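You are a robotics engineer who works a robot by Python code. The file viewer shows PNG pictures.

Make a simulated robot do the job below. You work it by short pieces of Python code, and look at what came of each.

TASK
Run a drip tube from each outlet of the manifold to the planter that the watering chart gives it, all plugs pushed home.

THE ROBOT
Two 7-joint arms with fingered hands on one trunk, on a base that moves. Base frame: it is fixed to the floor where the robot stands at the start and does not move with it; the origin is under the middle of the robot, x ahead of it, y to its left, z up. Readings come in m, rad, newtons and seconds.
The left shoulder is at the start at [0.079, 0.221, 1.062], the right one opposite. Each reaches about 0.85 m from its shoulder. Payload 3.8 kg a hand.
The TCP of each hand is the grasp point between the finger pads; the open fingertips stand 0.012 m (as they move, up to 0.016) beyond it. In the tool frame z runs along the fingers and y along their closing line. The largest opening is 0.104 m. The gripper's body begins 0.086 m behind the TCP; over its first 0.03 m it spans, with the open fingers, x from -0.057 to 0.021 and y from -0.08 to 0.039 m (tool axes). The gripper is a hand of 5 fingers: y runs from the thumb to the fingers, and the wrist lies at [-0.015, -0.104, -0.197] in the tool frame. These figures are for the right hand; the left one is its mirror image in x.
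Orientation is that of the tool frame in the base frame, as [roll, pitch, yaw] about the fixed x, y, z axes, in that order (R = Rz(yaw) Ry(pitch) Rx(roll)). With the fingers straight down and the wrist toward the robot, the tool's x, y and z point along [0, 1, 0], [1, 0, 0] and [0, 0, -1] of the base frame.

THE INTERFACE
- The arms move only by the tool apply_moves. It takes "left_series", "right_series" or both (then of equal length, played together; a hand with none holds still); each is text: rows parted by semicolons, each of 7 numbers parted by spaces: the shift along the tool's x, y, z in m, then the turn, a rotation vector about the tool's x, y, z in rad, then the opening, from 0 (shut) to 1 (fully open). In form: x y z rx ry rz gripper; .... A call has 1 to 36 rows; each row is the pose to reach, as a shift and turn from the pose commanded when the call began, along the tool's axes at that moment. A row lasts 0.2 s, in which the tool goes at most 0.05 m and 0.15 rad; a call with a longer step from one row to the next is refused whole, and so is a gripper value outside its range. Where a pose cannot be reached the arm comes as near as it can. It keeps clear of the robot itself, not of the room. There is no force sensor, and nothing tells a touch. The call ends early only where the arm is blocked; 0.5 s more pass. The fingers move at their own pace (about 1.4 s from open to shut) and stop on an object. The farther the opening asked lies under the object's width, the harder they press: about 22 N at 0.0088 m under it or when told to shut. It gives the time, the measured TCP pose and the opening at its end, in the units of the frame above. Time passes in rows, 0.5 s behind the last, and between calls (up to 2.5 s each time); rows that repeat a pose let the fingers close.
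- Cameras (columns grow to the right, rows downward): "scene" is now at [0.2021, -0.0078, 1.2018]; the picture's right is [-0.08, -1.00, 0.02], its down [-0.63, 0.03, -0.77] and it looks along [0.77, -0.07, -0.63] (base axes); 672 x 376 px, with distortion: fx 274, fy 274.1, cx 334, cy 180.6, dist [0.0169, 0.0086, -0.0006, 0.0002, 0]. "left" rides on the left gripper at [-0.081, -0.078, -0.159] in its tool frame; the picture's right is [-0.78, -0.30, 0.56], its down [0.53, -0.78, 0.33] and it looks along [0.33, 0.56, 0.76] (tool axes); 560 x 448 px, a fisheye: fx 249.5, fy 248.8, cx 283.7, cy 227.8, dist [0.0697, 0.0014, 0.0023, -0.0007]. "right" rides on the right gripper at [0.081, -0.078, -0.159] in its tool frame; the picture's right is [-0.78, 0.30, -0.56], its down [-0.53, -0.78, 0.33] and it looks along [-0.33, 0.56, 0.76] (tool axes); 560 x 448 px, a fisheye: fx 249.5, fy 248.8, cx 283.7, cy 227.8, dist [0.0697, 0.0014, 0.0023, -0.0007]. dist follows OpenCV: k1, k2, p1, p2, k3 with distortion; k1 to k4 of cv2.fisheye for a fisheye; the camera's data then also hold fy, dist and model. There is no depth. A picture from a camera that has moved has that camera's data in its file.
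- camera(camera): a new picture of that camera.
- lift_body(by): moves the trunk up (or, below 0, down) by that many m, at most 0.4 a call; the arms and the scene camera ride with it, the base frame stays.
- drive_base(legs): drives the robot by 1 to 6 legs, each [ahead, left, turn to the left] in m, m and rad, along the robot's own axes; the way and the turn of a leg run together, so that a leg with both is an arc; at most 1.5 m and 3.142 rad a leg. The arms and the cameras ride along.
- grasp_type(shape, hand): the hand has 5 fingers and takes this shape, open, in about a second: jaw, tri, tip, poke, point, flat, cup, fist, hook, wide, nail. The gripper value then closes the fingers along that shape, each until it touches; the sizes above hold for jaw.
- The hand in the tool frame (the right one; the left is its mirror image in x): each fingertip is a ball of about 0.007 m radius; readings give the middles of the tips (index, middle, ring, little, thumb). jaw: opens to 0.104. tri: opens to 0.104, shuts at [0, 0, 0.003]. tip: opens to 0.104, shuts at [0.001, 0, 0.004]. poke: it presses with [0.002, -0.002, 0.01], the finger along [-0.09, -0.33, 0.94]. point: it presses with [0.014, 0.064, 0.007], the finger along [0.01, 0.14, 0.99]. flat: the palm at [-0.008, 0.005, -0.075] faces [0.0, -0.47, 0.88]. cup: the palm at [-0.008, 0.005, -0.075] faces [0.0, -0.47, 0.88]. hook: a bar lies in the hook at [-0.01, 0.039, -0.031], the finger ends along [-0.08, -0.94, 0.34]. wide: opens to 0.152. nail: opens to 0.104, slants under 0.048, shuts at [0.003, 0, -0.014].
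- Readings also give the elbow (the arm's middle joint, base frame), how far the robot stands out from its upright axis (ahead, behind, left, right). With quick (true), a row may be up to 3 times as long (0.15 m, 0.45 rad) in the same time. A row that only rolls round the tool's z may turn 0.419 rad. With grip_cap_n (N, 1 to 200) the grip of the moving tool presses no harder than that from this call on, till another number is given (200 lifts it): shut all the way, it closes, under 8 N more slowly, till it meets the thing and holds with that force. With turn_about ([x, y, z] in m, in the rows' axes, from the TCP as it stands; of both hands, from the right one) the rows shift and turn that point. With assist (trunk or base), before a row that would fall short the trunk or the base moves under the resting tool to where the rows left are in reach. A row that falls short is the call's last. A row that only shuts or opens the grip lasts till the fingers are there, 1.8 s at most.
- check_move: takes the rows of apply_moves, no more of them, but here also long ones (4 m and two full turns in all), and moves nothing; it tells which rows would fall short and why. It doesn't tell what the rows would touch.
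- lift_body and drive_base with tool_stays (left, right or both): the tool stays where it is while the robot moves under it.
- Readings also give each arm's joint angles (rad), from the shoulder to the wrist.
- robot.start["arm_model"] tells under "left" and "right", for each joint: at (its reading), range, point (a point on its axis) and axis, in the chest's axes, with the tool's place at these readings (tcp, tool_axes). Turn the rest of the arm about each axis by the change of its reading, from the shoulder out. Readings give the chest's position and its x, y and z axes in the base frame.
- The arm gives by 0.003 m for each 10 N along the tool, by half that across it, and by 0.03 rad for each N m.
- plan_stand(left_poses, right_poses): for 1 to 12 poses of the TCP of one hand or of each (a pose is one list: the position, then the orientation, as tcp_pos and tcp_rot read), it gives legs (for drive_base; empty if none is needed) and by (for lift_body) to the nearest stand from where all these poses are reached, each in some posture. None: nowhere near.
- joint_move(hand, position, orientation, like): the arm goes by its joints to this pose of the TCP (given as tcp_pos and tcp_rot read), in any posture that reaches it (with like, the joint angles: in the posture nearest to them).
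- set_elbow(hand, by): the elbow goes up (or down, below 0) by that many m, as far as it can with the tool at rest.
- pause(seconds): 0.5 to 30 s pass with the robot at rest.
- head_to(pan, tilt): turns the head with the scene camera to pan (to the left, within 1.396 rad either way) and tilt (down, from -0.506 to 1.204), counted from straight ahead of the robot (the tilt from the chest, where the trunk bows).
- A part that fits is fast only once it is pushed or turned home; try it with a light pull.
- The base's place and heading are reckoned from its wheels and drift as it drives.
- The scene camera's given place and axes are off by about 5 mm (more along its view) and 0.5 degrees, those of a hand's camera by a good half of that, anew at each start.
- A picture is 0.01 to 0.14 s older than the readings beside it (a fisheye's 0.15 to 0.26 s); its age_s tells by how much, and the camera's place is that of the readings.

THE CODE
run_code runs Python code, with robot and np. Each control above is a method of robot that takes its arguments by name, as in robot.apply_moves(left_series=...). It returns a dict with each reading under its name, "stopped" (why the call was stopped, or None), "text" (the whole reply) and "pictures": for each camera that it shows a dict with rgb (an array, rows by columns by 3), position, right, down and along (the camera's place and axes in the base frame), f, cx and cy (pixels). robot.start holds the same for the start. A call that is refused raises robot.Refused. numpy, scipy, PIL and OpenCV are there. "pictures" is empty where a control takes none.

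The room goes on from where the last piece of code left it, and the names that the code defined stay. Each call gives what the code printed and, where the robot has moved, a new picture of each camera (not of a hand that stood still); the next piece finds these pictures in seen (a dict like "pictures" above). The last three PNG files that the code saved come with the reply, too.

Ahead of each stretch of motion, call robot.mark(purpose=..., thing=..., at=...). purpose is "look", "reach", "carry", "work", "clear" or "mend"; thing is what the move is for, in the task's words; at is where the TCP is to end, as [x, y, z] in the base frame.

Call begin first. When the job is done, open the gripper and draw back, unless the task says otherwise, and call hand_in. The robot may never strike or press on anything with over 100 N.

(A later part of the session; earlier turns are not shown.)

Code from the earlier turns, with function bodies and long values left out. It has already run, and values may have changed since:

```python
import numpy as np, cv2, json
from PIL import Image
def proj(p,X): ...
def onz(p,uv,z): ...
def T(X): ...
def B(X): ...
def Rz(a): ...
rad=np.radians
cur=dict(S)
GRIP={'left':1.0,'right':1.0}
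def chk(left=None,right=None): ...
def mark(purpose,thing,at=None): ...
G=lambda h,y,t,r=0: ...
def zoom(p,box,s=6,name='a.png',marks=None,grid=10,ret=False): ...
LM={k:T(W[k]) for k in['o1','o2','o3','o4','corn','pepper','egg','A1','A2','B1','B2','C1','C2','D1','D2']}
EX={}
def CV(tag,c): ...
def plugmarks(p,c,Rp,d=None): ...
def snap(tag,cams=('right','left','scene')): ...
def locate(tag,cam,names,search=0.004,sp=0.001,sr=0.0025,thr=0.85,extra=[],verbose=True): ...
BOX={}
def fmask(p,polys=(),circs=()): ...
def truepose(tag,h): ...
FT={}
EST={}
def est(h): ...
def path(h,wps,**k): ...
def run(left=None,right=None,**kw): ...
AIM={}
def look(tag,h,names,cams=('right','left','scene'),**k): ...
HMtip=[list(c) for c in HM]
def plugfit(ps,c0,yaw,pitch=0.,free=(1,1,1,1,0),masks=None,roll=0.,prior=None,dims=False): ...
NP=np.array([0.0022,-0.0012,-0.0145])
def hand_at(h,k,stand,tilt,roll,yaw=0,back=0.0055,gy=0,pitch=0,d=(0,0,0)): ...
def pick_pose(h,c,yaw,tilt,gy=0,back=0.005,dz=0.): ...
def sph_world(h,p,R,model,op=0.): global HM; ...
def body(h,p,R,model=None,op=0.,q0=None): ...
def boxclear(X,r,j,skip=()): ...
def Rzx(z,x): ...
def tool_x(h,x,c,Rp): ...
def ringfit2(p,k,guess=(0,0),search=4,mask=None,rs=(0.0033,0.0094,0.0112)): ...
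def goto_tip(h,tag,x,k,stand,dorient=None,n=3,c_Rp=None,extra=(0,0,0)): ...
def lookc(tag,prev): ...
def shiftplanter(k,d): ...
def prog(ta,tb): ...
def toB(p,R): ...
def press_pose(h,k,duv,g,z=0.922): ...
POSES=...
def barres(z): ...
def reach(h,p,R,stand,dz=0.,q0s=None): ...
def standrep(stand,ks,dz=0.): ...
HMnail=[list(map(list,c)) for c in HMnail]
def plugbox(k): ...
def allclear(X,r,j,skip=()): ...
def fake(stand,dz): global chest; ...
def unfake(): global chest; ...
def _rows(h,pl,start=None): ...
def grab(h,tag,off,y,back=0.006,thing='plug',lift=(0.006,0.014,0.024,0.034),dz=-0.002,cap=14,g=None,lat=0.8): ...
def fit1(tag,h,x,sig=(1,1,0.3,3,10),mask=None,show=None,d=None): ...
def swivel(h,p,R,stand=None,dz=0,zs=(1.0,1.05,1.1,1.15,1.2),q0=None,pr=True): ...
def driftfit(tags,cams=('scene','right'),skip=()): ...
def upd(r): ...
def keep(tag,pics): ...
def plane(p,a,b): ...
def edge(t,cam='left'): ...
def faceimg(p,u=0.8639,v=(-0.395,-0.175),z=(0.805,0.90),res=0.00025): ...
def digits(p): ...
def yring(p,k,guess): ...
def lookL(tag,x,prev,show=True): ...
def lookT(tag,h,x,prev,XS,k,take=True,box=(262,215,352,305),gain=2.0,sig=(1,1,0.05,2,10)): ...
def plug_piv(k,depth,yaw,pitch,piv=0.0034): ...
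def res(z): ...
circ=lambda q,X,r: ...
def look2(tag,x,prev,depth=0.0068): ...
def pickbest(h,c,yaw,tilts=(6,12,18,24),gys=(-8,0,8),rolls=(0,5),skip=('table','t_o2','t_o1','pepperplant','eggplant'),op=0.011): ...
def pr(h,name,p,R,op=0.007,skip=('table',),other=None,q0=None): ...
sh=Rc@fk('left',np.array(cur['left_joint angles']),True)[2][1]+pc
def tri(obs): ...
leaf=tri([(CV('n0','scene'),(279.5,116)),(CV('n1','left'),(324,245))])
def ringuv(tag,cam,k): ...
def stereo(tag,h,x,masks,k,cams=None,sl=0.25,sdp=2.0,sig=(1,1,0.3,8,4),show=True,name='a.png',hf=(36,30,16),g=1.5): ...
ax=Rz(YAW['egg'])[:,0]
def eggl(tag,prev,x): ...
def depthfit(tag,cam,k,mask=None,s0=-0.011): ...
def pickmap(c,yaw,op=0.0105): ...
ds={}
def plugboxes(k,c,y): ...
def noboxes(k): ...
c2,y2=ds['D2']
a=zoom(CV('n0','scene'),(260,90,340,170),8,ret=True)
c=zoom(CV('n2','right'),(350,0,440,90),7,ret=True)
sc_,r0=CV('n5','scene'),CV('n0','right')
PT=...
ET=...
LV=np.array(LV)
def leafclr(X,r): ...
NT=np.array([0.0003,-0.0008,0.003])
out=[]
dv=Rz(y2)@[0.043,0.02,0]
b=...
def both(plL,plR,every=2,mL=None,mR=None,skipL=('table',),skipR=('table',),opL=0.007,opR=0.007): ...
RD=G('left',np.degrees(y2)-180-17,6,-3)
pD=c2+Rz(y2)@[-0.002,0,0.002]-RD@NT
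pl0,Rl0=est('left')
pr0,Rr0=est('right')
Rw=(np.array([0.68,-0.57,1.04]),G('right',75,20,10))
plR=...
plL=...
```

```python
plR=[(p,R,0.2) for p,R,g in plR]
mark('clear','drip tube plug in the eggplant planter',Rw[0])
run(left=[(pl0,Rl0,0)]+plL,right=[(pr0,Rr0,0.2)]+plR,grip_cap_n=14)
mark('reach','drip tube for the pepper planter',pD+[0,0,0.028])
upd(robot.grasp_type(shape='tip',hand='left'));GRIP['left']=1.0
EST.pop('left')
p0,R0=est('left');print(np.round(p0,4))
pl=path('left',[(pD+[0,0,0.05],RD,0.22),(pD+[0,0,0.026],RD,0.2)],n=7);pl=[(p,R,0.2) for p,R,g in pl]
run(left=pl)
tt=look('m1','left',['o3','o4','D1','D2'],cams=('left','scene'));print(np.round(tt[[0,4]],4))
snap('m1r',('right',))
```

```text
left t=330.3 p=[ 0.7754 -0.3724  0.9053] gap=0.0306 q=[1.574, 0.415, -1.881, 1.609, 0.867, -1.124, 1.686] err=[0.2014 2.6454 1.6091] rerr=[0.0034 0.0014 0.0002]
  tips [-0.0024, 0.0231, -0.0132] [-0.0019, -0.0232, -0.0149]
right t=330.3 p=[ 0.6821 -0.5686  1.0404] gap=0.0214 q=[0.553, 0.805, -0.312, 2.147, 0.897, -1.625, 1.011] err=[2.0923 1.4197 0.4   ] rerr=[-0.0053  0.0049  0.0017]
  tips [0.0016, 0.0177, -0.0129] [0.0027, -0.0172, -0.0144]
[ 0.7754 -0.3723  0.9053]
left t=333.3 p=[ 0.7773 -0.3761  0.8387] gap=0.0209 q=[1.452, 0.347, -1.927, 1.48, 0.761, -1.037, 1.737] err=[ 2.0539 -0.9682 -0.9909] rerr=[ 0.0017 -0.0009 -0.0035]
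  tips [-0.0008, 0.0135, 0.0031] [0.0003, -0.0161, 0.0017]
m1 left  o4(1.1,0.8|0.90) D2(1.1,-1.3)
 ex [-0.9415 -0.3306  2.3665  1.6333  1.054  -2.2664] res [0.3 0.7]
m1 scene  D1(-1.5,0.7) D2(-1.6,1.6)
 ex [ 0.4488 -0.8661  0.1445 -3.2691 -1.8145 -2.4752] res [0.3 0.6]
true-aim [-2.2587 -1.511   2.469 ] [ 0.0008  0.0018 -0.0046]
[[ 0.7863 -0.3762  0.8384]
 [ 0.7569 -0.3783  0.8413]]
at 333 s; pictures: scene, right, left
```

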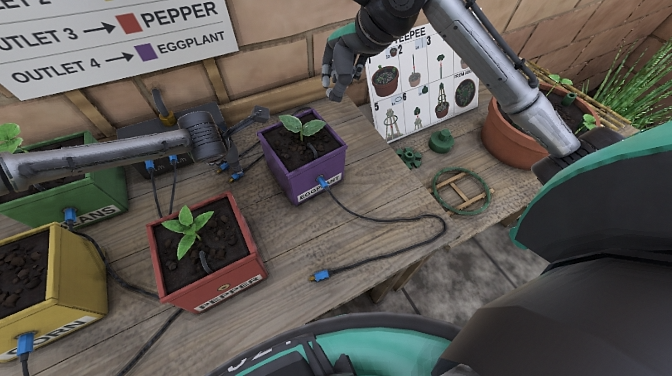

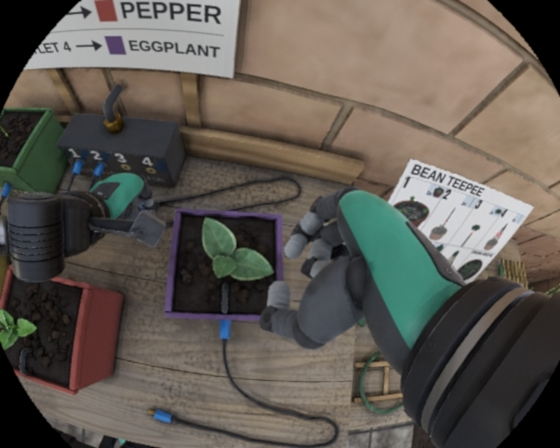

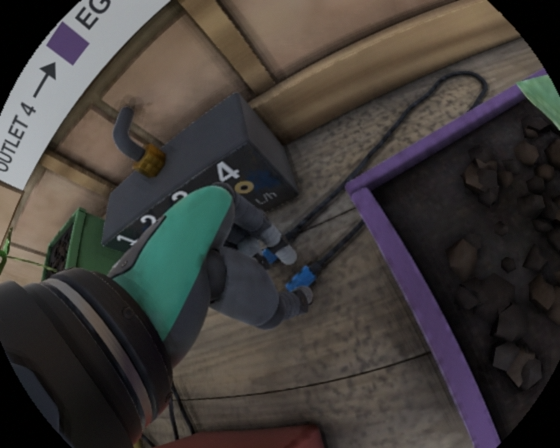

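```python
EX.pop(('m1','left'));EX.pop(('m1','scene'));locate('m1','left',['o4'])
p=CV('m1','left');TPt=truepose('m1','left');tt=TPt[0]+FT['m1']['left']@TPt[1].T;uv=proj(p,B(tt[[0,4]]));mk=fmask(p,circs=[(*uv[0],11),(*uv[1],12),(292,303,12)])
q=dict(p,rgb=np.clip(p['rgb']*1.6,0,255).astype(np.uint8))
f=plugfit([q],c2,y2,free=(1,1,0,0,0),masks=[mk]);print(np.round(f[0],4),np.round(f[0]-c2,4),f[-1]);print(np.round(tt[[0,4]],4),np.round(TPt[0]-AIM['left'][0],4))
zoom(q,(240,220,350,330),8,marks=plugmarks(p,f[0],Rz(f[1]))+plugmarks(p,ds['D1'][0]+f[0]-c2,Rz(ds['D1'][1]))+list(uv))
```

```text
m1 left  o4(1.1,0.8|0.90)
 ex [ 0.4527  0.4399  0.7255  0.928  -1.0116  0.0339] res [0.]
[ 0.7746 -0.3719  0.8087] [0.0011 0.0015 0.    ] 0.7224252116705909
[[ 0.788  -0.3758  0.8369]
 [ 0.7585 -0.3779  0.8397]] [-0.0006 -0.0011  0.0009]
at 333 s; pictures: a.png
```

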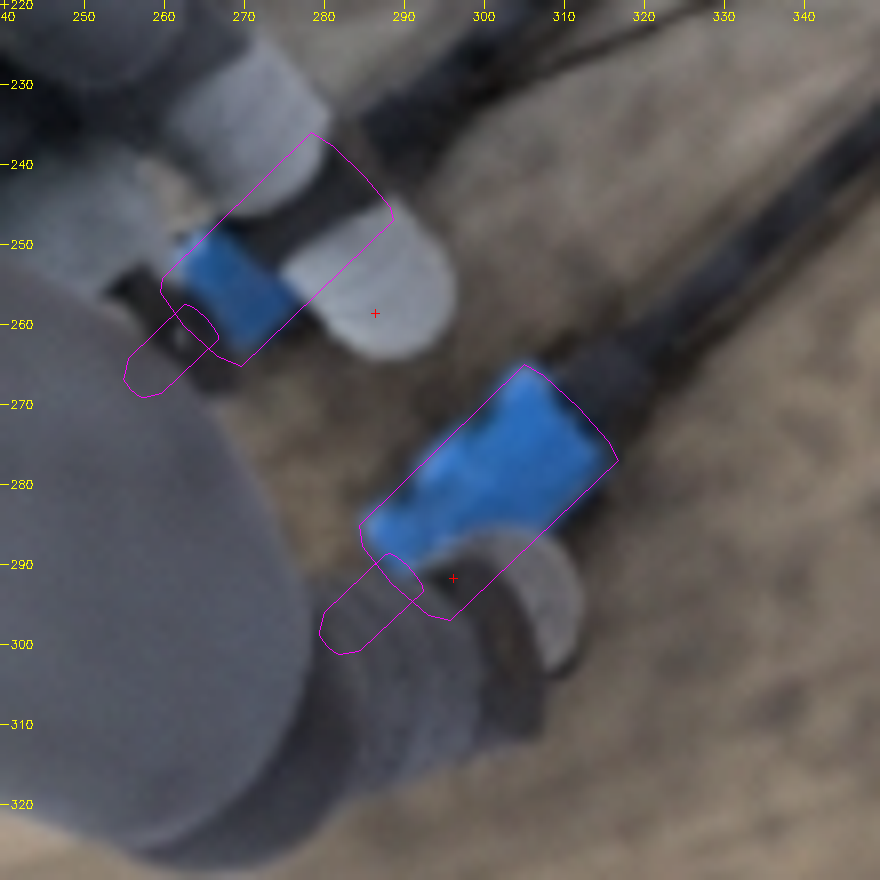

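```python
c2=f[0];EST['left']=TPt;m=tt[[0,4]].mean(0)
Rn=G('left',np.degrees(y2)-180-15,6,0);tg=c2+Rz(y2)@[-0.001,0.001,0];tg[2]=0.8098
pn=tg-Rn@(TPt[1].T@(m-TPt[0]))
mark('reach','drip tube for the pepper planter',pn)
run(left=path('left',[(pn+[0,0,0.015],Rn,0.24),(pn,Rn,0.235)],n=5,smooth=0.005))
snap('m2',('left',));FT['m2']={x:np.array(cur[x+'_fingertips']) for x in('left','right')};locate('m2','left',['o4'])
p=CV('m2','left');TPt=truepose('m2','left');tt=TPt[0]+FT['m2']['left']@TPt[1].T;print(np.round(tt[[0,4]],4))
zoom(dict(p,rgb=np.clip(p['rgb']*1.6,0,255).astype(np.uint8)),(240,220,350,330),8,marks=plugmarks(p,c2,Rz(y2)))
```

```text
left t=334.8 p=[ 0.7745 -0.3722  0.8111] gap=0.0252 q=[1.403, 0.321, -1.969, 1.452, 0.644, -1.042, 1.861] err=[-0.7567  0.3476 -1.0607] rerr=[0.0006 0.0007 0.0079]
  tips [0.0, 0.019, 0.0042] [0.001, -0.0212, 0.0023]
m2 left  o4(1.1,1.3|0.97)
 ex [ 0.5445  0.2653  0.8947  0.8109 -1.1475 -0.1549] res [0.]
[[ 0.7919 -0.3689  0.8094]
 [ 0.752  -0.3741  0.8112]]
at 335 s; pictures: scene, left, a.png
```

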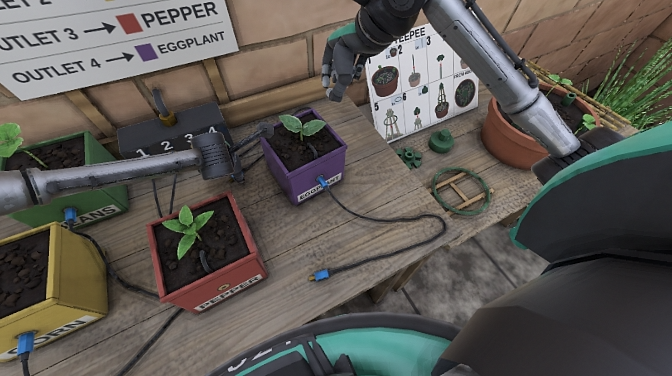

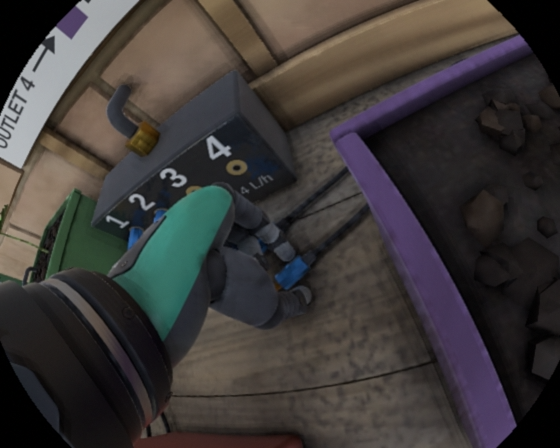

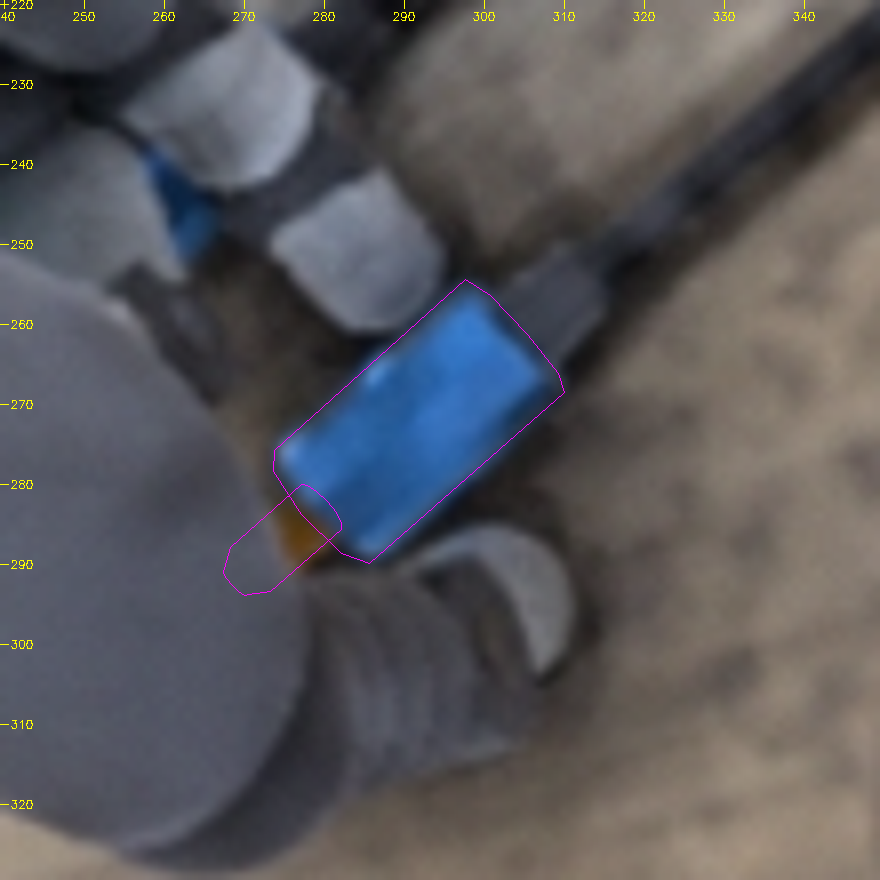

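```python
p0,R0=est('left');P0=p0+R0@NT
dv=Rz(y2)@[0.046,0.020,0.003];R1=G('left',np.degrees(y2)-180-15+4,4,-5);p1=P0+dv-R1@NT
X,r,j=sph_world('left',p1,R1,HMtip,0.003);print(allclear(X,r,j,skip=('table','pepperplant','eggplant'))[:3],leafclr(X,r))
mark('carry','drip tube for the pepper planter, drawn out of the corner',p1)
run(left=[(p0,R0,0),(p0,R0,0)]+path('left',[(p1,R1,0)],n=6),grip_cap_n=7) if GRIP.__setitem__('left',0) is None else None
snap('m3');FT['m3']={x:np.array(cur[x+'_fingertips']) for x in('left','right')}
```

```text
[(0.0127, 'pepperrim', 'wrist'), (0.0171, 'pepper', 'wrist'), (0.0278, 'nD1', 'index')] 0.026
left t=336.9 p=[ 0.7408 -0.3411  0.8148] gap=0.0113 q=[1.428, 0.421, -1.969, 1.604, 0.721, -1.127, 1.876] err=[ 1.9668 -2.7059 -0.2782] rerr=[ 0.0029 -0.0013  0.0032]
  tips [-0.0003, 0.011, 0.004] [0.0021, -0.0138, 0.0032]
at 337 s; pictures: scene, left
```

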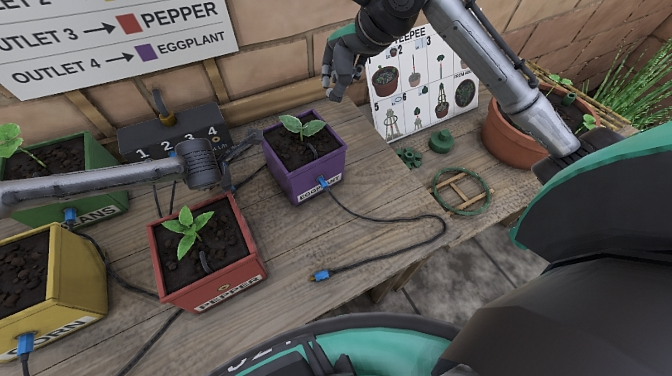

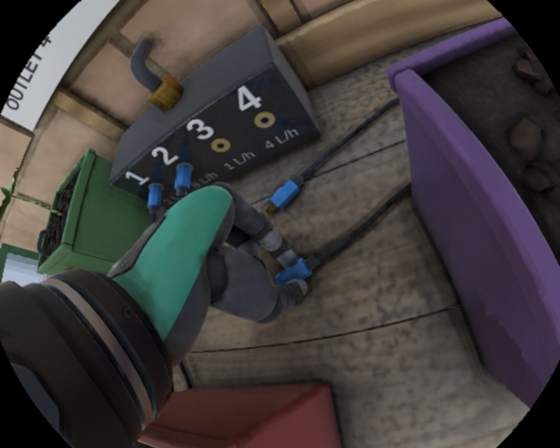

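```python
locate('m3','left',['o3','o4']);p=CV('m3','left')
c0=T(onz(p,(286,193),0.8086));f=plugfit([p],c0,rad(108),free=(1,1,0,1,0));f=plugfit([p],f[0],f[1],free=(1,1,0,1,0));print(np.round(f[0],4),np.degrees(f[1]),f[-1]);d1=f[:2]
c0=T(onz(p,(294,271),0.811));print(c0)
zoom(dict(p,rgb=np.clip(p['rgb']*1.6,0,255).astype(np.uint8)),(240,150,380,310),6,marks=plugmarks(p,f[0],Rz(f[1])))
noboxes('D1');pickmap(d1[0],np.degrees(d1[1]))
```

```text
m3 left  o3(2.4,2.5|0.99) o4(2.5,2.7|0.98)
 ex [ 1.1535  0.7507  2.0703  1.701  -2.4655 -0.1705] res [0.1 0.1]
[ 0.8137 -0.3459  0.8086] 117.74817742430159 0.6432578234703252
[ 0.7405 -0.3427  0.811 ]
[ 0.8137 -0.3459  0.8086] 117.74817742430159 
   t10 gy-8 r0 (-0.0066, 'man', 'index') leaf 0.025
   t14 gy-8 r0 (-0.007, 'man', 'index') leaf 0.013
   t18 gy-16 r0 (-0.009, 'man', 'index') leaf 0.012
   t22 gy-16 r5 (-0.0129, 'eggrim', 'wrist') leaf 0.006
at 337 s; pictures: a.png
```

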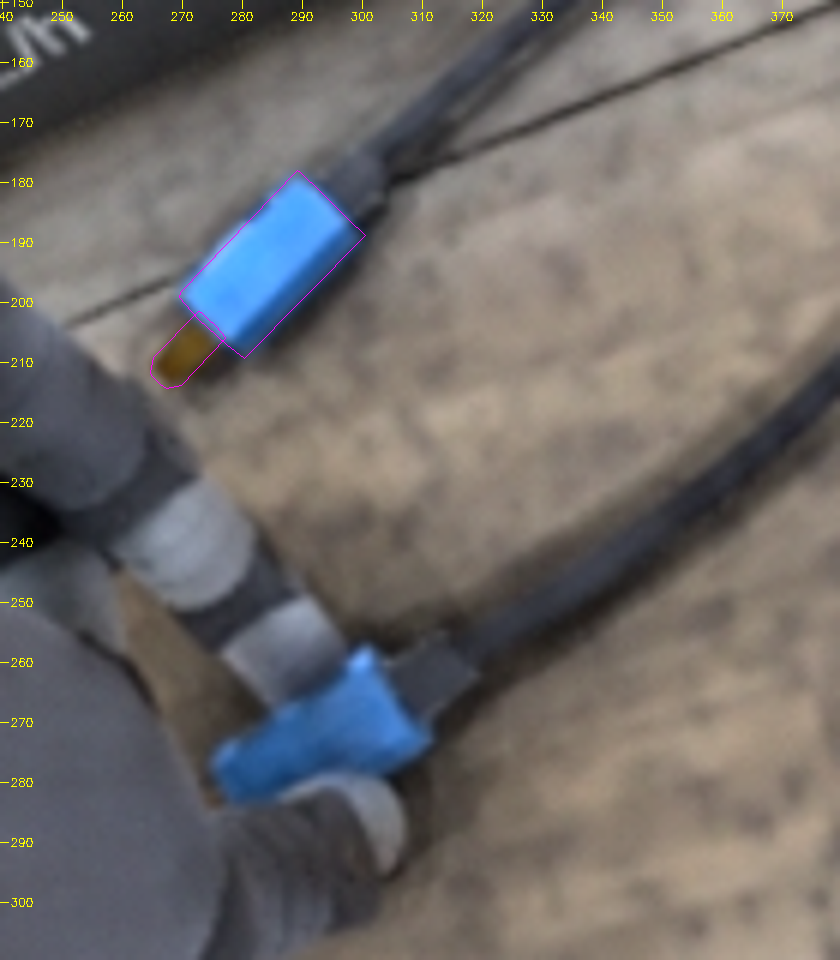

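```python
def pickmap(c,yaw,op=0.0105,tilts=(14,18,22),gys=(-8,0,8),h='right'):
    s=''
    for t in tilts:
        best=None
        for gy in gys:
            for ro in(0,4):
                R=G(h,yaw+gy,t,ro);p=np.array([c[0],c[1],0.8096])-Rz(rad(yaw))[:,0]*0.006-R@NP;X,r,j=sph_world(h,p,R,HMnail,op);b=boxclear(X,r,j,skip=('table','pepperplant','eggplant'));lf=leafclr(X,r)
                sc=min(b[0],lf,0.008)-abs(gy)*2e-4-ro*2e-4
                if best is None or sc>best[0]: best=(sc,gy,ro,b,lf)
        s+=' | t%d gy%d r%d %s lf %s'%(t,*best[1:])
    print(c,yaw,s)
for c in((0.74,-0.343),(0.725,-0.33),(0.71,-0.318),(0.695,-0.305),(0.68,-0.295),(0.73,-0.315),(0.715,-0.295)):
    for yw in(125,140): pickmap(c,yw)
print()
for D2c in([0.7405,-0.3427,0.8086],[0.727,-0.33,0.8086]):
    plugboxes('D2',np.array(D2c),rad(138));print(D2c)
    for c in((0.79,-0.315),(0.795,-0.305),(0.785,-0.305)):
        for yw in(100,115): pickmap(c,yw,tilts=(18,22))
noboxes('D2')
```

```text
(0.74, -0.343) 125  | t14 gy-8 r4 (0.0033, 'eggrim', 'wrist') lf 0.027 | t18 gy-8 r4 (-0.0057, 'eggrim', 'wrist') lf 0.014 | t22 gy-8 r4 (-0.015, 'eggrim', 'wrist') lf 0.002
(0.74, -0.343) 140  | t14 gy0 r4 (-0.0035, 'eggrim', 'wrist') lf 0.001 | t18 gy0 r4 (-0.0108, 'eggrim', 'wrist') lf -0.008 | t22 gy0 r4 (-0.0183, 'eggrim', 'wrist') lf -0.013
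(0.725, -0.33) 125  | t14 gy0 r4 (0.0117, 'eggrim', 'wrist') lf 0.033 | t18 gy-8 r4 (0.0065, 'eggrim', 'wrist') lf 0.033 | t22 gy-8 r4 (-0.0032, 'eggrim', 'wrist') lf 0.02
(0.725, -0.33) 140  | t14 gy0 r4 (0.0083, 'eggrim', 'wrist') lf 0.017 | t18 gy0 r4 (0.0005, 'eggrim', 'wrist') lf 0.006 | t22 gy0 r4 (-0.0075, 'eggrim', 'wrist') lf -0.003
(0.71, -0.318) 125  | t14 gy0 r0 (0.0162, 'eggrim', 'wrist') lf 0.008 | t18 gy0 r4 (0.0138, 'eggrim', 'wrist') lf 0.026 | t22 gy-8 r4 (0.0079, 'eggrim', 'wrist') lf 0.03
(0.71, -0.318) 140  | t14 gy0 r0 (0.0104, 'eggrim', 'wrist') lf 0.026 | t18 gy0 r4 (0.0111, 'eggrim', 'wrist') lf 0.021 | t22 gy0 r4 (0.0027, 'eggrim', 'wrist') lf 0.011
(0.695, -0.305) 125  | t14 gy8 r4 (0.0136, 'pepper', 'thumb') lf 0.003 | t18 gy0 r4 (0.0099, 'pepper', 'thumb') lf 0.008 | t22 gy0 r0 (0.0082, 'eggrim', 'wrist') lf 0.012
(0.695, -0.305) 140  | t14 gy0 r4 (0.0186, 'pepper', 'thumb') lf 0.01 | t18 gy0 r0 (0.0132, 'eggrim', 'wrist') lf 0.02 | t22 gy0 r4 (0.0137, 'eggrim', 'wrist') lf 0.028
(0.68, -0.295) 125  | t14 gy8 r4 (-0.0028, 'pepperrim', 'wrist') lf -0.01 | t18 gy8 r4 (-0.0011, 'pepper', 'thumb') lf -0.001 | t22 gy8 r0 (-0.0012, 'pepper', 'thumb') lf 0.005
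(0.68, -0.295) 140  | t14 gy8 r0 (0.0084, 'pepper', 'thumb') lf 0.003 | t18 gy8 r0 (0.0085, 'pepper', 'thumb') lf 0.015 | t22 gy8 r0 (0.0086, 'pepper', 'thumb') lf 0.026
(0.73, -0.315) 125  | t14 gy0 r0 (0.0172, 'eggrim', 'wrist') lf 0.024 | t18 gy0 r0 (0.0077, 'eggrim', 'wrist') lf 0.028 | t22 gy-8 r4 (0.0089, 'eggrim', 'wrist') lf 0.03
(0.73, -0.315) 140  | t14 gy0 r0 (0.0113, 'eggrim', 'wrist') lf 0.021 | t18 gy0 r4 (0.0122, 'eggrim', 'wrist') lf 0.02 | t22 gy0 r4 (0.0036, 'eggrim', 'wrist') lf 0.012
(0.715, -0.295) 125  | t14 gy0 r4 (0.0147, 't_o2', 'index') lf 0.009 | t18 gy0 r0 (0.0159, 't_o2', 'index') lf 0.015 | t22 gy0 r0 (0.0147, 'eggrim', 'wrist') lf 0.024
(0.715, -0.295) 140  | t14 gy0 r0 (0.0167, 't_o2', 'index') lf 0.018 | t18 gy0 r0 (0.0157, 't_o2', 'index') lf 0.03 | t22 gy0 r0 (0.0107, 'eggrim', 'wrist') lf 0.025

[0.7405, -0.3427, 0.8086]
(0.79, -0.315) 100  | t18 gy-8 r4 (0.004, 'bD2', 'thumb') lf 0.063 | t22 gy-8 r4 (0.0033, 'bD2', 'thumb') lf 0.051
(0.79, -0.315) 115  | t18 gy-8 r4 (-0.0006, 'bD2', 'thumb') lf 0.039 | t22 gy-8 r4 (-0.0007, 'bD2', 'thumb') lf 0.027
(0.795, -0.305) 100  | t18 gy0 r0 (0.0093, 'bD2', 'thumb') lf 0.058 | t22 gy0 r0 (0.0087, 'bD2', 'thumb') lf 0.046
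(0.795, -0.305) 115  | t18 gy0 r0 (0.0065, 'bD2', 'thumb') lf 0.035 | t22 gy-8 r0 (0.0079, 'bD2', 'thumb') lf 0.034
(0.785, -0.305) 100  | t18 gy-8 r4 (0.0076, 'bD2', 'thumb') lf 0.074 | t22 gy-8 r4 (0.0069, 'bD2', 'thumb') lf 0.063
(0.785, -0.305) 115  | t18 gy-8 r4 (0.0035, 'bD2', 'thumb') lf 0.05 | t22 gy-8 r4 (0.0034, 'bD2', 'thumb') lf 0.038
[0.727, -0.33, 0.8086]
(0.79, -0.315) 100  | t18 gy0 r0 (0.0015, 'bD2', 'thumb') lf 0.05 | t22 gy0 r0 (0.0014, 'cD2', 'thumb') lf 0.038
(0.79, -0.315) 115  | t18 gy0 r0 (-0.0, 'tD2', 'thumb') lf 0.025 | t22 gy0 r0 (-0.0004, 'eggrim', 'wrist') lf 0.014
(0.795, -0.305) 100  | t18 gy0 r0 (0.0094, 'bD2', 'thumb') lf 0.058 | t22 gy0 r0 (0.0091, 'bD2', 'thumb') lf 0.046
(0.795, -0.305) 115  | t18 gy0 r0 (0.0073, 'man', 'little') lf 0.035 | t22 gy-8 r0 (0.0103, 'cD2', 'thumb') lf 0.034
(0.785, -0.305) 100  | t18 gy-8 r4 (0.0072, 'bD2', 'thumb') lf 0.074 | t22 gy-8 r4 (0.0065, 'bD2', 'thumb') lf 0.063
(0.785, -0.305) 115  | t18 gy0 r0 (0.002, 'bD2', 'thumb') lf 0.036 | t22 gy0 r0 (0.002, 'bD2', 'thumb') lf 0.025
at 337 s; pictures: none, as the robot has not moved
```

```python
TPt=truepose('m3','left');tt=TPt[0]+FT['m3']['left']@TPt[1].T;print(np.round(tt[[0,4]],4))
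out=[]
for P in([0.703,-0.310],[0.71,-0.303]):
  for yw in(-80,-72,-64):
    for t in(-10,-5,0,5):
        for ro in(-10,-15,-20,-25):
            R=G('left',yw,t,ro);p=np.r_[P,0.8115+0.0125*np.sin(rad(-ro))]-R@NT;X,r,j=sph_world('left',p,R,HMtip,0.008);b=boxclear(X,r,j,skip=('table','pepperplant','eggplant'));lf=leafclr(X,r)
            out.append((round(min(b[0],lf,0.018)+ro*3e-4-abs(yw+78)*2e-4,4),P,yw,t,ro,b,lf))
for o in sorted(out,reverse=True)[:12]: print(o)
```

```text
[[ 0.7491 -0.339   0.8122]
 [ 0.7245 -0.3421  0.8149]]
(0.0131, [0.71, -0.303], -80, 0, -15, (0.0193, 'pepperrim', 'wrist'), 0.033)
(0.0131, [0.71, -0.303], -80, -5, -15, (0.0213, 'pepperrim', 'wrist'), 0.038)
(0.0131, [0.71, -0.303], -80, -10, -15, (0.0225, 'pepperrim', 'wrist'), 0.045)
(0.0125, [0.703, -0.31], -80, -10, -15, (0.0174, 'pepperrim', 'wrist'), 0.042)
(0.0123, [0.71, -0.303], -72, 0, -15, (0.0184, 'pepperrim', 'wrist'), 0.033)
(0.0123, [0.71, -0.303], -72, -5, -15, (0.0215, 'pepperrim', 'wrist'), 0.041)
(0.0123, [0.71, -0.303], -72, -10, -15, (0.0239, 'pepperrim', 'wrist'), 0.048)
(0.0123, [0.703, -0.31], -72, -10, -15, (0.0187, 'pepperrim', 'wrist'), 0.045)
(0.0116, [0.71, -0.303], -80, -5, -20, (0.019, 't_o2', 'ring'), 0.055)
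(0.0116, [0.71, -0.303], -80, -10, -20, (0.022, 't_o2', 'ring'), 0.054)
(0.0116, [0.703, -0.31], -80, 5, -20, (0.022, 'pepperrim', 'wrist'), 0.04)
(0.0116, [0.703, -0.31], -80, 0, -20, (0.0242, 't_o2', 'ring'), 0.044)
at 337 s; pictures: none, as the robot has not moved
```

```python
EST['left']=TPt;m=tt[[0,4]].mean(0);ml=TPt[1].T@(m-TPt[0])
R1=G('left',-81,0,-15);p1=np.array([0.705,-0.307,0.8138])-R1@ml
mark('carry','drip tube for the pepper planter, drawn out of the corner',p1)
run(left=path('left',[(p1,R1,0)],n=6))
snap('m4');FT['m4']={x:np.array(cur[x+'_fingertips']) for x in('left','right')}
locate('m4','left',['o3','o4']);p=CV('m4','left');print(proj(p,B(np.array([0.797,-0.313,0.8086]))))
```

```text
left t=338.5 p=[ 0.7077 -0.3059  0.8146] gap=0.0114 q=[1.454, 0.529, -1.958, 1.669, 0.927, -1.112, 1.646] err=[ 0.3354  1.624  -2.315 ] rerr=[ 0.0002 -0.0012  0.0046]
  tips [-0.0003, 0.011, 0.004] [0.0021, -0.0138, 0.0032]
m4 left  o3(0.7,2.5|0.98) o4(0.6,2.5|0.99)
 ex [ 1.2168 -0.3664  1.1043  0.5595 -1.9499 -1.2657] res [0.1 0. ]
[268.3416 174.2387]
at 340 s; pictures: scene, left
```

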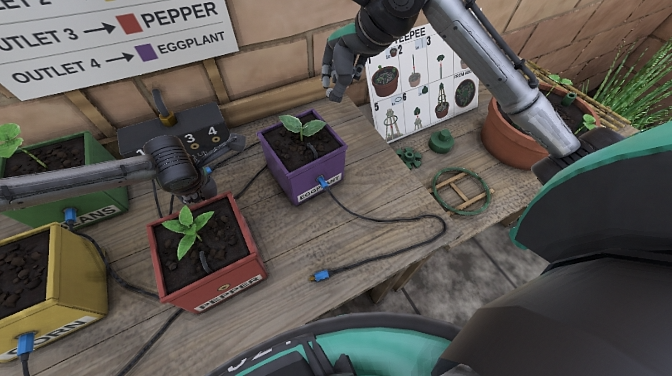

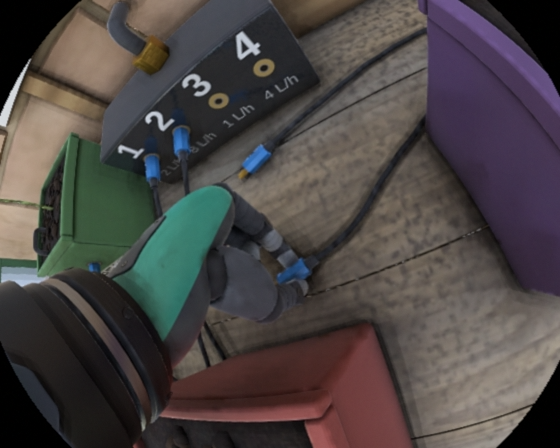

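```python
c0=T(onz(p,(257,158),0.8086));f=plugfit([p],c0,rad(118),free=(1,1,0,1,0));f=plugfit([p],f[0],f[1],free=(1,1,0,1,0));print(np.round(f[0],4),np.degrees(f[1]),f[-1]);d1=f[:2]
print([np.round(T(onz(p,uv,0.805)),3) for uv in((280,138),(320,102),(360,70),(400,42),(425,30))])
print([np.round(T(onz(p,uv,0.806)),3) for uv in((295,271),(322,254),(355,222),(385,175),(423,122))])
pickmap(d1[0],np.degrees(d1[1]),tilts=(10,14,18,22),gys=(-16,-8,0,8,16,24))
for dd in(0.01,0.02,0.03,0.04): pickmap(np.round(d1[0]+Rz(d1[1])[:,0]*dd,3),np.degrees(d1[1]),tilts=(14,18,22),gys=(-16,-8,0,8,16))
```

```text
[ 0.8186 -0.3063  0.8086] 107.331575990969 0.6042256796650214
[array([ 0.827, -0.334,  0.805]), array([ 0.84 , -0.383,  0.805]), array([ 0.85 , -0.429,  0.805]), array([ 0.859, -0.477,  0.805]), array([ 0.859, -0.504,  0.805])]
[array([ 0.708, -0.307,  0.806]), array([ 0.713, -0.333,  0.806]), array([ 0.726, -0.367,  0.806]), array([ 0.749, -0.402,  0.806]), array([ 0.775, -0.448,  0.806])]
[ 0.8186 -0.3063  0.8086] 107.331575990969  | t10 gy0 r0 (-0.0111, 'man', 'index') lf 0.066 | t14 gy0 r0 (-0.0116, 'man', 'index') lf 0.054 | t18 gy0 r0 (-0.012, 'man', 'index') lf 0.042 | t22 gy0 r0 (-0.0124, 'man', 'index') lf 0.032
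[ 0.816 -0.297  0.809] 107.331575990969  | t14 gy0 r0 (-0.009, 'man', 'index') lf 0.063 | t18 gy0 r0 (-0.0094, 'man', 'index') lf 0.052 | t22 gy0 r0 (-0.0098, 'man', 'index') lf 0.041
[ 0.813 -0.287  0.809] 107.331575990969  | t14 gy0 r0 (-0.006, 'man', 'index') lf 0.073 | t18 gy0 r0 (-0.0064, 'man', 'index') lf 0.062 | t22 gy0 r0 (-0.0068, 'man', 'index') lf 0.051
[ 0.81  -0.278  0.809] 107.331575990969  | t14 gy0 r0 (-0.003, 'man', 'index') lf 0.082 | t18 gy0 r0 (-0.0034, 'man', 'index') lf 0.071 | t22 gy0 r0 (-0.0038, 'man', 'index') lf 0.06
[ 0.807 -0.268  0.809] 107.331575990969  | t14 gy-16 r0 (-0.0018, 'man', 'index') lf 0.076 | t18 gy-8 r0 (-0.003, 'p_o2', 'index') lf 0.089 | t22 gy-8 r0 (-0.0018, 'man', 'index') lf 0.082
at 340 s; pictures: none, as the robot has not moved
```

```python
plugboxes('D1',*d1);TPt=truepose('m4','left');tt=TPt[0]+FT['m4']['left']@TPt[1].T;print(np.round(tt[[0,4]],4))
BOX['t_o2b']=(np.array([0.745,-0.249,0.82]),np.array([0.032,0.004,0.018]),rad(-8))
BOX['tD2']=(np.array([0.715,-0.335,0.806]),np.array([0.05,0.006,0.006]),rad(110))
out=[];op=0.035;I0=np.array([0,0.0103+op,0.0035])
for l in(-0.002,-0.008):
  for yw in(-80,-70,-60,-50,-40):
    for t in(-6,0,6,12):
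        for ro in(-12,-6,0):
            R=G('left',yw,t,ro);P=d1[0]+Rz(d1[1])@[l,-0.0185,0.002];p=P-R@I0;X,r,j=sph_world('left',p,R,HMtip,op);sk=('table','pepperplant','eggplant','bD1','nD1','cD1','tD1')
            b=boxclear(X,r,j,skip=sk);X2=X+Rz(d1[1])@[0,0.03,0];b2=boxclear(X2,r,j,skip=sk);lf=min(leafclr(X,r),leafclr(X2,r))
            sw=np.linalg.norm(p+R@[0.015,-0.104,-0.197]-sh)
            out.append((round(min(b[0],b2[0],lf,0.012)-abs(yw+80)*4e-5,4),l,yw,t,ro,b,b2,lf,round(sw,3)))
for o in sorted(out,reverse=True)[:12]: print(o)
```

```text
[[ 0.7168 -0.3052  0.8103]
 [ 0.6929 -0.3067  0.8175]]
(0.0098, -0.002, -40, 12, -12, (0.0114, 'man', 'index'), (0.0153, 'tD2', 'thumb'), 0.079, np.float64(0.536))
(0.009, -0.008, -40, 12, -6, (0.0116, 'man', 'index'), (0.0106, 'tD2', 'thumb'), 0.052, np.float64(0.541))
(0.008, -0.008, -40, 12, -12, (0.0096, 'man', 'index'), (0.0172, 'tD2', 'thumb'), 0.076, np.float64(0.54))
(0.0075, -0.008, -40, 6, -6, (0.0091, 'man', 'index'), (0.0107, 'tD2', 'thumb'), 0.049, np.float64(0.557))
(0.0073, -0.002, -40, 6, -12, (0.0089, 'man', 'index'), (0.0154, 'tD2', 'thumb'), 0.075, np.float64(0.553))
(0.0067, -0.008, -50, 12, -12, (0.0079, 'man', 'index'), (0.012, 'tD2', 'thumb'), 0.072, np.float64(0.527))
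(0.0064, -0.002, -50, 6, -12, (0.0076, 'man', 'index'), (0.012, 'tD2', 'thumb'), 0.066, np.float64(0.539))
(0.0064, -0.008, -40, 0, 0, (0.0087, 'man', 'index'), (0.008, 'tD2', 'thumb'), 0.027, np.float64(0.578))
(0.0062, -0.008, -40, 6, 0, (0.0112, 'man', 'index'), (0.0078, 'tD2', 'thumb'), 0.026, np.float64(0.56))
(0.0061, -0.002, -40, 6, -6, (0.0109, 'man', 'index'), (0.0077, 'tD2', 'thumb'), 0.051, np.float64(0.553))
(0.0061, -0.002, -40, 0, -6, (0.0085, 'man', 'index'), (0.0077, 'tD2', 'thumb'), 0.051, np.float64(0.571))
(0.0061, -0.008, -40, 12, 0, (0.0136, 'man', 'index'), (0.0077, 'tD2', 'thumb'), 0.028, np.float64(0.544))
at 340 s; pictures: none, as the robot has not moved
```

```python
EST['left']=TPt;m=tt[[0,4]].mean(0);ml=TPt[1].T@(m-TPt[0])
R1=G('left',-57,3,-7);p1=np.array([0.717,-0.306,0.8122])-R1@ml
a=path('left',[(p1,R1,0)],n=5,wmax=0.13)
I0=np.array([0,0.0434,0.0035]);R2=G('left',-41,12,-8);P=d1[0]+Rz(d1[1])@[-0.005,-0.0185,0.002];p2=P-R2@I0
GRIP['left']=0.28
b=path('left',[(p1+[0.002,0,0.03],R1,0.3),(p1+[0.04,-0.012,0.042],G('left',-49,8,-8),0.7),(p2+[0,0,0.028],R2,0.7)],start=(p1,R1),vmax=0.018,smooth=0.012)
GRIP['left']=0
for p_,R_,g in a[-1:]+b:
    X,r,j=sph_world('left',p_,R_,HMtip,max(0.007+0.052*g-0.0103,0.001));print(np.round(p_,3),round(g,2),boxclear(X,r,j,skip=('table','pepperplant','eggplant','tD2')),leafclr(X,r))
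chk(left=a+b)
```

```text
[ 0.719 -0.306  0.816] 0.0 (0.0034, 'pepperrim', 'wrist') 0.018
[ 0.719 -0.306  0.82 ] 0.28 (0.007, 'pepperrim', 'wrist') 0.02
[ 0.72  -0.306  0.832] 0.29 (0.0181, 'pepperrim', 'wrist') 0.024
[ 0.724 -0.307  0.845] 0.32 (0.0223, 't_o2', 'index') 0.032
[ 0.737 -0.311  0.851] 0.47 (0.019, 't_o2', 'index') 0.045
[ 0.751 -0.315  0.855] 0.62 (0.0185, 't_o2', 'index') 0.058
[ 0.766 -0.32   0.856] 0.7 (0.0195, 't_o2', 'index') 0.07
[ 0.78  -0.326  0.854] 0.7 (0.0207, 'p_o2', 'index') 0.082
[ 0.794 -0.331  0.851] 0.7 (0.0196, 'bD1', 'index') 0.092
[ 0.806 -0.336  0.849] 0.7 (0.0143, 'man', 'index') 0.096
[ 0.809 -0.337  0.848] 0.7 (0.0111, 'man', 'index') 0.097
every row is in reach
left fingertips at the last pose, as now bent (base frame): [[0.87, -0.166, 0.84], [0.848, -0.159, 0.9], [0.832, -0.15, 0.904], [0.82, -0.145, 0.906], [0.856, -0.185, 0.844]]
at 343 s; pictures: scene
```

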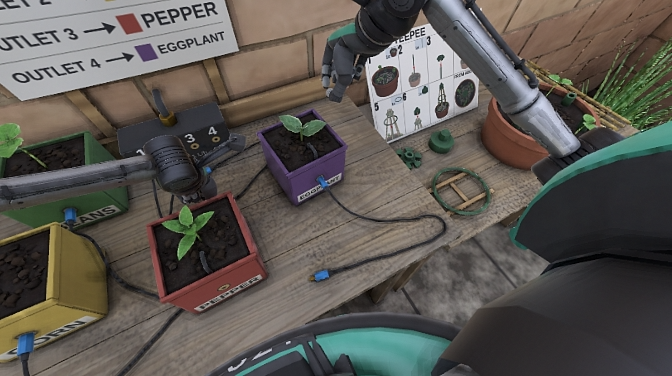

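```python
R1=G('left',-58,0,-12);p1=np.array([0.718,-0.306,0.8135])-R1@ml
print(boxclear(*sph_world('left',p1,R1,HMtip,0.011),skip=('table','pepperplant','eggplant','tD2')))
a=path('left',[(p1,R1,0)],n=5,wmax=0.13);a+=[(p1+[0,0,0.001],R1,0.24)]*2
GRIP['left']=0.26
b=path('left',[(p1+[0.002,0,0.03],R1,0.3),(p1+[0.04,-0.012,0.042],G('left',-49,7,-10),0.7),(p2+[0,0,0.028],R2,0.7)],start=(p1+[0,0,0.001],R1),vmax=0.018,smooth=0.012)
mark('reach','other plug of the pepper tube',p2+[0,0,0.028])
run(left=a+b,grip_cap_n=14)
snap('m5');FT['m5']={x:np.array(cur[x+'_fingertips']) for x in('left','right')};locate('m5','left',['o3','o4'])
p=CV('m5','left');TPt=truepose('m5','left');tt=TPt[0]+FT['m5']['left']@TPt[1].T;print(np.round(tt[[0,4]],4),P)
zoom(dict(p,rgb=np.clip(p['rgb']*1.6,0,255).astype(np.uint8)),(200,160,380,380),5,marks=plugmarks(p,d1[0],Rz(d1[1]))+list(proj(p,B(tt[[0,4]])))+[proj(p,B(P))])
```

```text
(0.0098, 't_o2b', 'little')
left t=347.8 p=[ 0.8123 -0.3368  0.8465] gap=0.0707 q=[1.412, 0.29, -1.833, 1.299, 0.888, -1.309, 2.248] err=[ 2.966   0.4095 -1.5303] rerr=[ 0.0017  0.0004 -0.0009]
  tips [0.0003, 0.0433, 0.0036] [-0.0006, -0.0443, 0.0029]
m5 left  o4(1.8,0.9|0.93)
 ex [-0.1787  1.1932  0.3042  1.2625  0.1093  0.353 ] res [0.]
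[[ 0.8372 -0.3059  0.837 ]
 [ 0.781  -0.3719  0.8498]] [ 0.8378 -0.3056  0.8106]
at 348 s; pictures: scene, left, a.png
```

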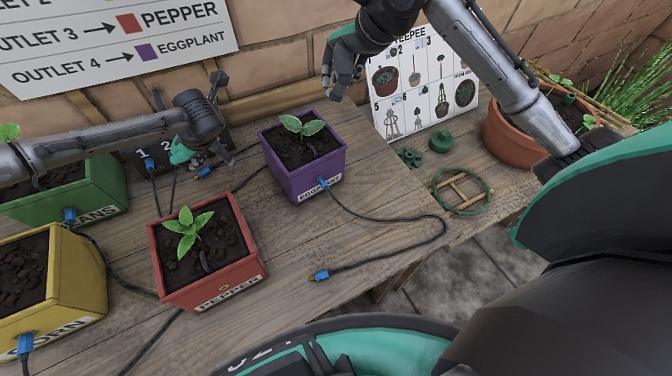

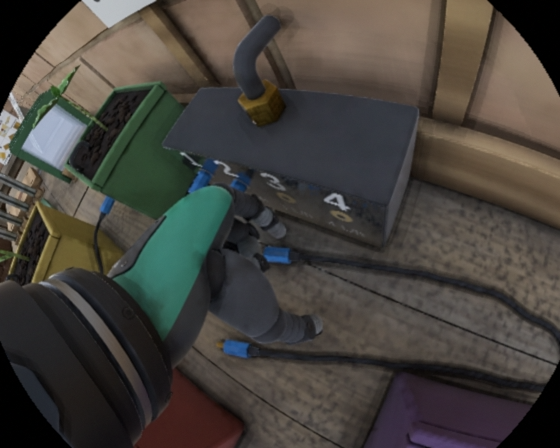

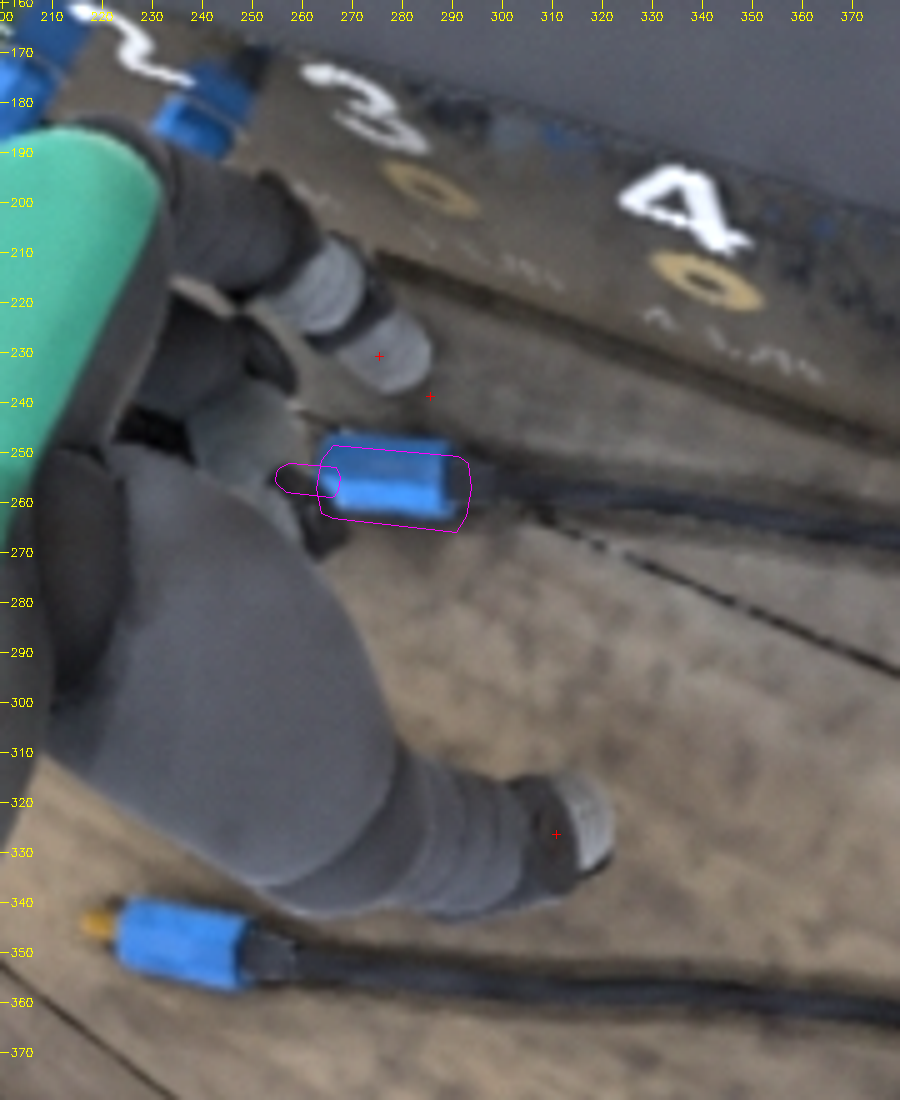

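```python
EST['left']=TPt;p0,R0=TPt;pa=p0+[0.002,0.001,-0.0268];pb=pa+[-0.034,-0.003,0]
mark('work','other plug of the pepper tube, drawn clear of the manifold',pb)
a=path('left',[(pa,R0,0.7)],n=3);b=path('left',[(pb,R0,0.7)],start=(pa,R0),n=4);c=path('left',[(pb+[0.004,0,0.03],R0,0.7)],start=(pb,R0),n=2)
run(left=a+b+c)
snap('m6');FT['m6']={x:np.array(cur[x+'_fingertips']) for x in('left','right')};locate('m6','left',['o3','o4']);p=CV('m6','left')
print(proj(p,B(np.array([0.793,-0.312,0.8086]))),proj(p,B(np.array([0.717,-0.304,0.8086]))))
```

```text
left t=349.9 p=[ 0.7829 -0.3371  0.8498] gap=0.0707 q=[1.422, 0.339, -1.84, 1.445, 0.867, -1.365, 2.327] err=[1.8046 2.5206 0.1631] rerr=[-0.0014  0.0005 -0.0023]
  tips [0.0003, 0.0433, 0.0036] [-0.0006, -0.0443, 0.0029]
m6 left  o3(-0.5,-2.3|0.96) o4(0.9,-2.3|0.97)
 ex [-0.4944  0.6635 -3.0361 -0.6999  1.1918 -0.2698] res [0.3 0.3]
[283.5255 254.7516] [242.8781 321.5414]
at 350 s; pictures: scene, left
```

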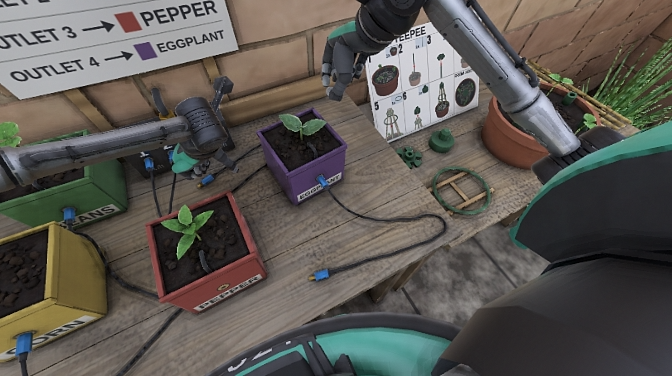

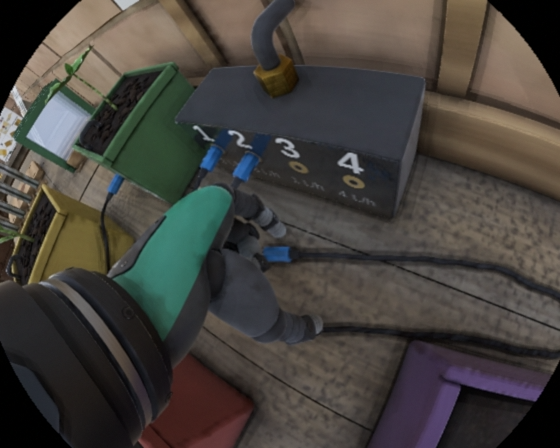

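```python
c0=T(onz(p,(277,255),0.8086));f=plugfit([p],c0,rad(117),free=(1,1,0,1,0),masks=[fmask(p,circs=[(252,255,12)])]);print(np.round(f[0],4),np.degrees(f[1]));d1=f[:2]
locate('m6','scene',['pepper','C2']);s=CV('m6','scene');d2=(T(onz(s,(205,181),0.8086)),rad(118));print(d2)
noboxes('D1');BOX.pop('tD2');plugboxes('D2',*d2);pickmap(d1[0],np.degrees(d1[1]));noboxes('D2');pickmap(d2[0],118)
POSES.update(RD1=('right',pick_pose('right',d1[0],d1[1],22,gy=-5)),RD2=('right',pick_pose('right',d2[0],d2[1],22)),Ro3=('right',hand_at('right','o3',-0.016,22,18)),Ro4=('right',hand_at('right','o4',-0.016,22,18)),
 Rpep=('right',hand_at('right','pepper',0.02,22,25)),RC2=('right',pick_pose('right',LM['C2'],rad(83),22)))
for st in((0.205,-0.27,10),(0.205,-0.27,18),(0.22,-0.29,14),(0.2385,-0.349,12),(0.2385,-0.32,12),(0.205,-0.25,10)): standrep(st,['RD1','Ro3','RD2','Rpep','RC2','Ro4','Lpep'])
print({k:v for k,v in cur.items() if 'stand' in k or 'out' in k})
```

```text
[ 0.791  -0.3042  0.8086] 112.21127460853693
m6 scene  C2(-2.5,1.4)
 ex [ 0.321  -1.3937  0.1555 -6.2979 -1.2553 -1.0043] res [0.2]
(array([ 0.7869, -0.3057,  0.8086]), np.float64(2.059488517353309))
[ 0.791  -0.3042  0.8086] 112.21127460853693  | t14 gy0 r0 (0.0051, 'bD2', 'thumb') lf 0.051 | t18 gy0 r0 (0.0051, 'bD2', 'thumb') lf 0.039 | t22 gy8 r0 (0.0047, 'eggrim', 'wrist') lf 0.021
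[ 0.7869 -0.3057  0.8086] 118  | t14 gy0 r0 (0.0142, 'man', 'little') lf 0.042 | t18 gy0 r0 (0.0126, 'man', 'little') lf 0.031 | t22 gy0 r4 (0.0085, 'man', 'little') lf 0.027
(0.205, -0.27, 10) 0.0  RD1:0.53/0.15 Ro3:0.58/0.15 RD2:0.54/0.15 Rpep:0.31/0.15 RC2:0.28/0.12 Ro4:0.56/0.15 Lpep:0.34/0.15
(0.205, -0.27, 18) 0.0  RD1:0.50/0.15 Ro3:0.55/0.15 RD2:0.52/0.15 Rpep:0.29/0.14 RC2:0.28/0.11 Ro4:0.53/0.15 Lpep:0.36/0.15
(0.22, -0.29, 14) 0.0  RD1:0.50/0.15 Ro3:0.56/0.15 RD2:0.52/0.15 Rpep:0.31/0.15 RC2:0.28/0.09 Ro4:0.54/0.15 Lpep:0.33/0.15
(0.2385, -0.349, 12) 0.0  RD1:0.51/0.15 Ro3:0.58/0.15 RD2:0.52/0.15 Rpep:0.36/0.15 RC2:0.27/0.08 Ro4:0.55/0.15 Lpep:0.31/0.15
(0.2385, -0.32, 12) 0.0  RD1:0.50/0.15 Ro3:0.56/0.15 RD2:0.51/0.15 Rpep:0.33/0.15 RC2:0.27/0.08 Ro4:0.54/0.15 Lpep:0.31/0.15
(0.205, -0.25, 10) 0.0  RD1:0.53/0.15 Ro3:0.57/0.15 RD2:0.54/0.15 Rpep:0.29/0.15 RC2:0.29/0.14 Ro4:0.55/0.15 Lpep:0.34/0.15
{'stands out': [0.585, 0.339, 0.364, 0.505], "left joints allow a turn about the tool's z of": [3.142, -1.396], "right joints allow a turn about the tool's z of": [2.094, -3.665]}
at 350 s; pictures: none, as the robot has not moved
```

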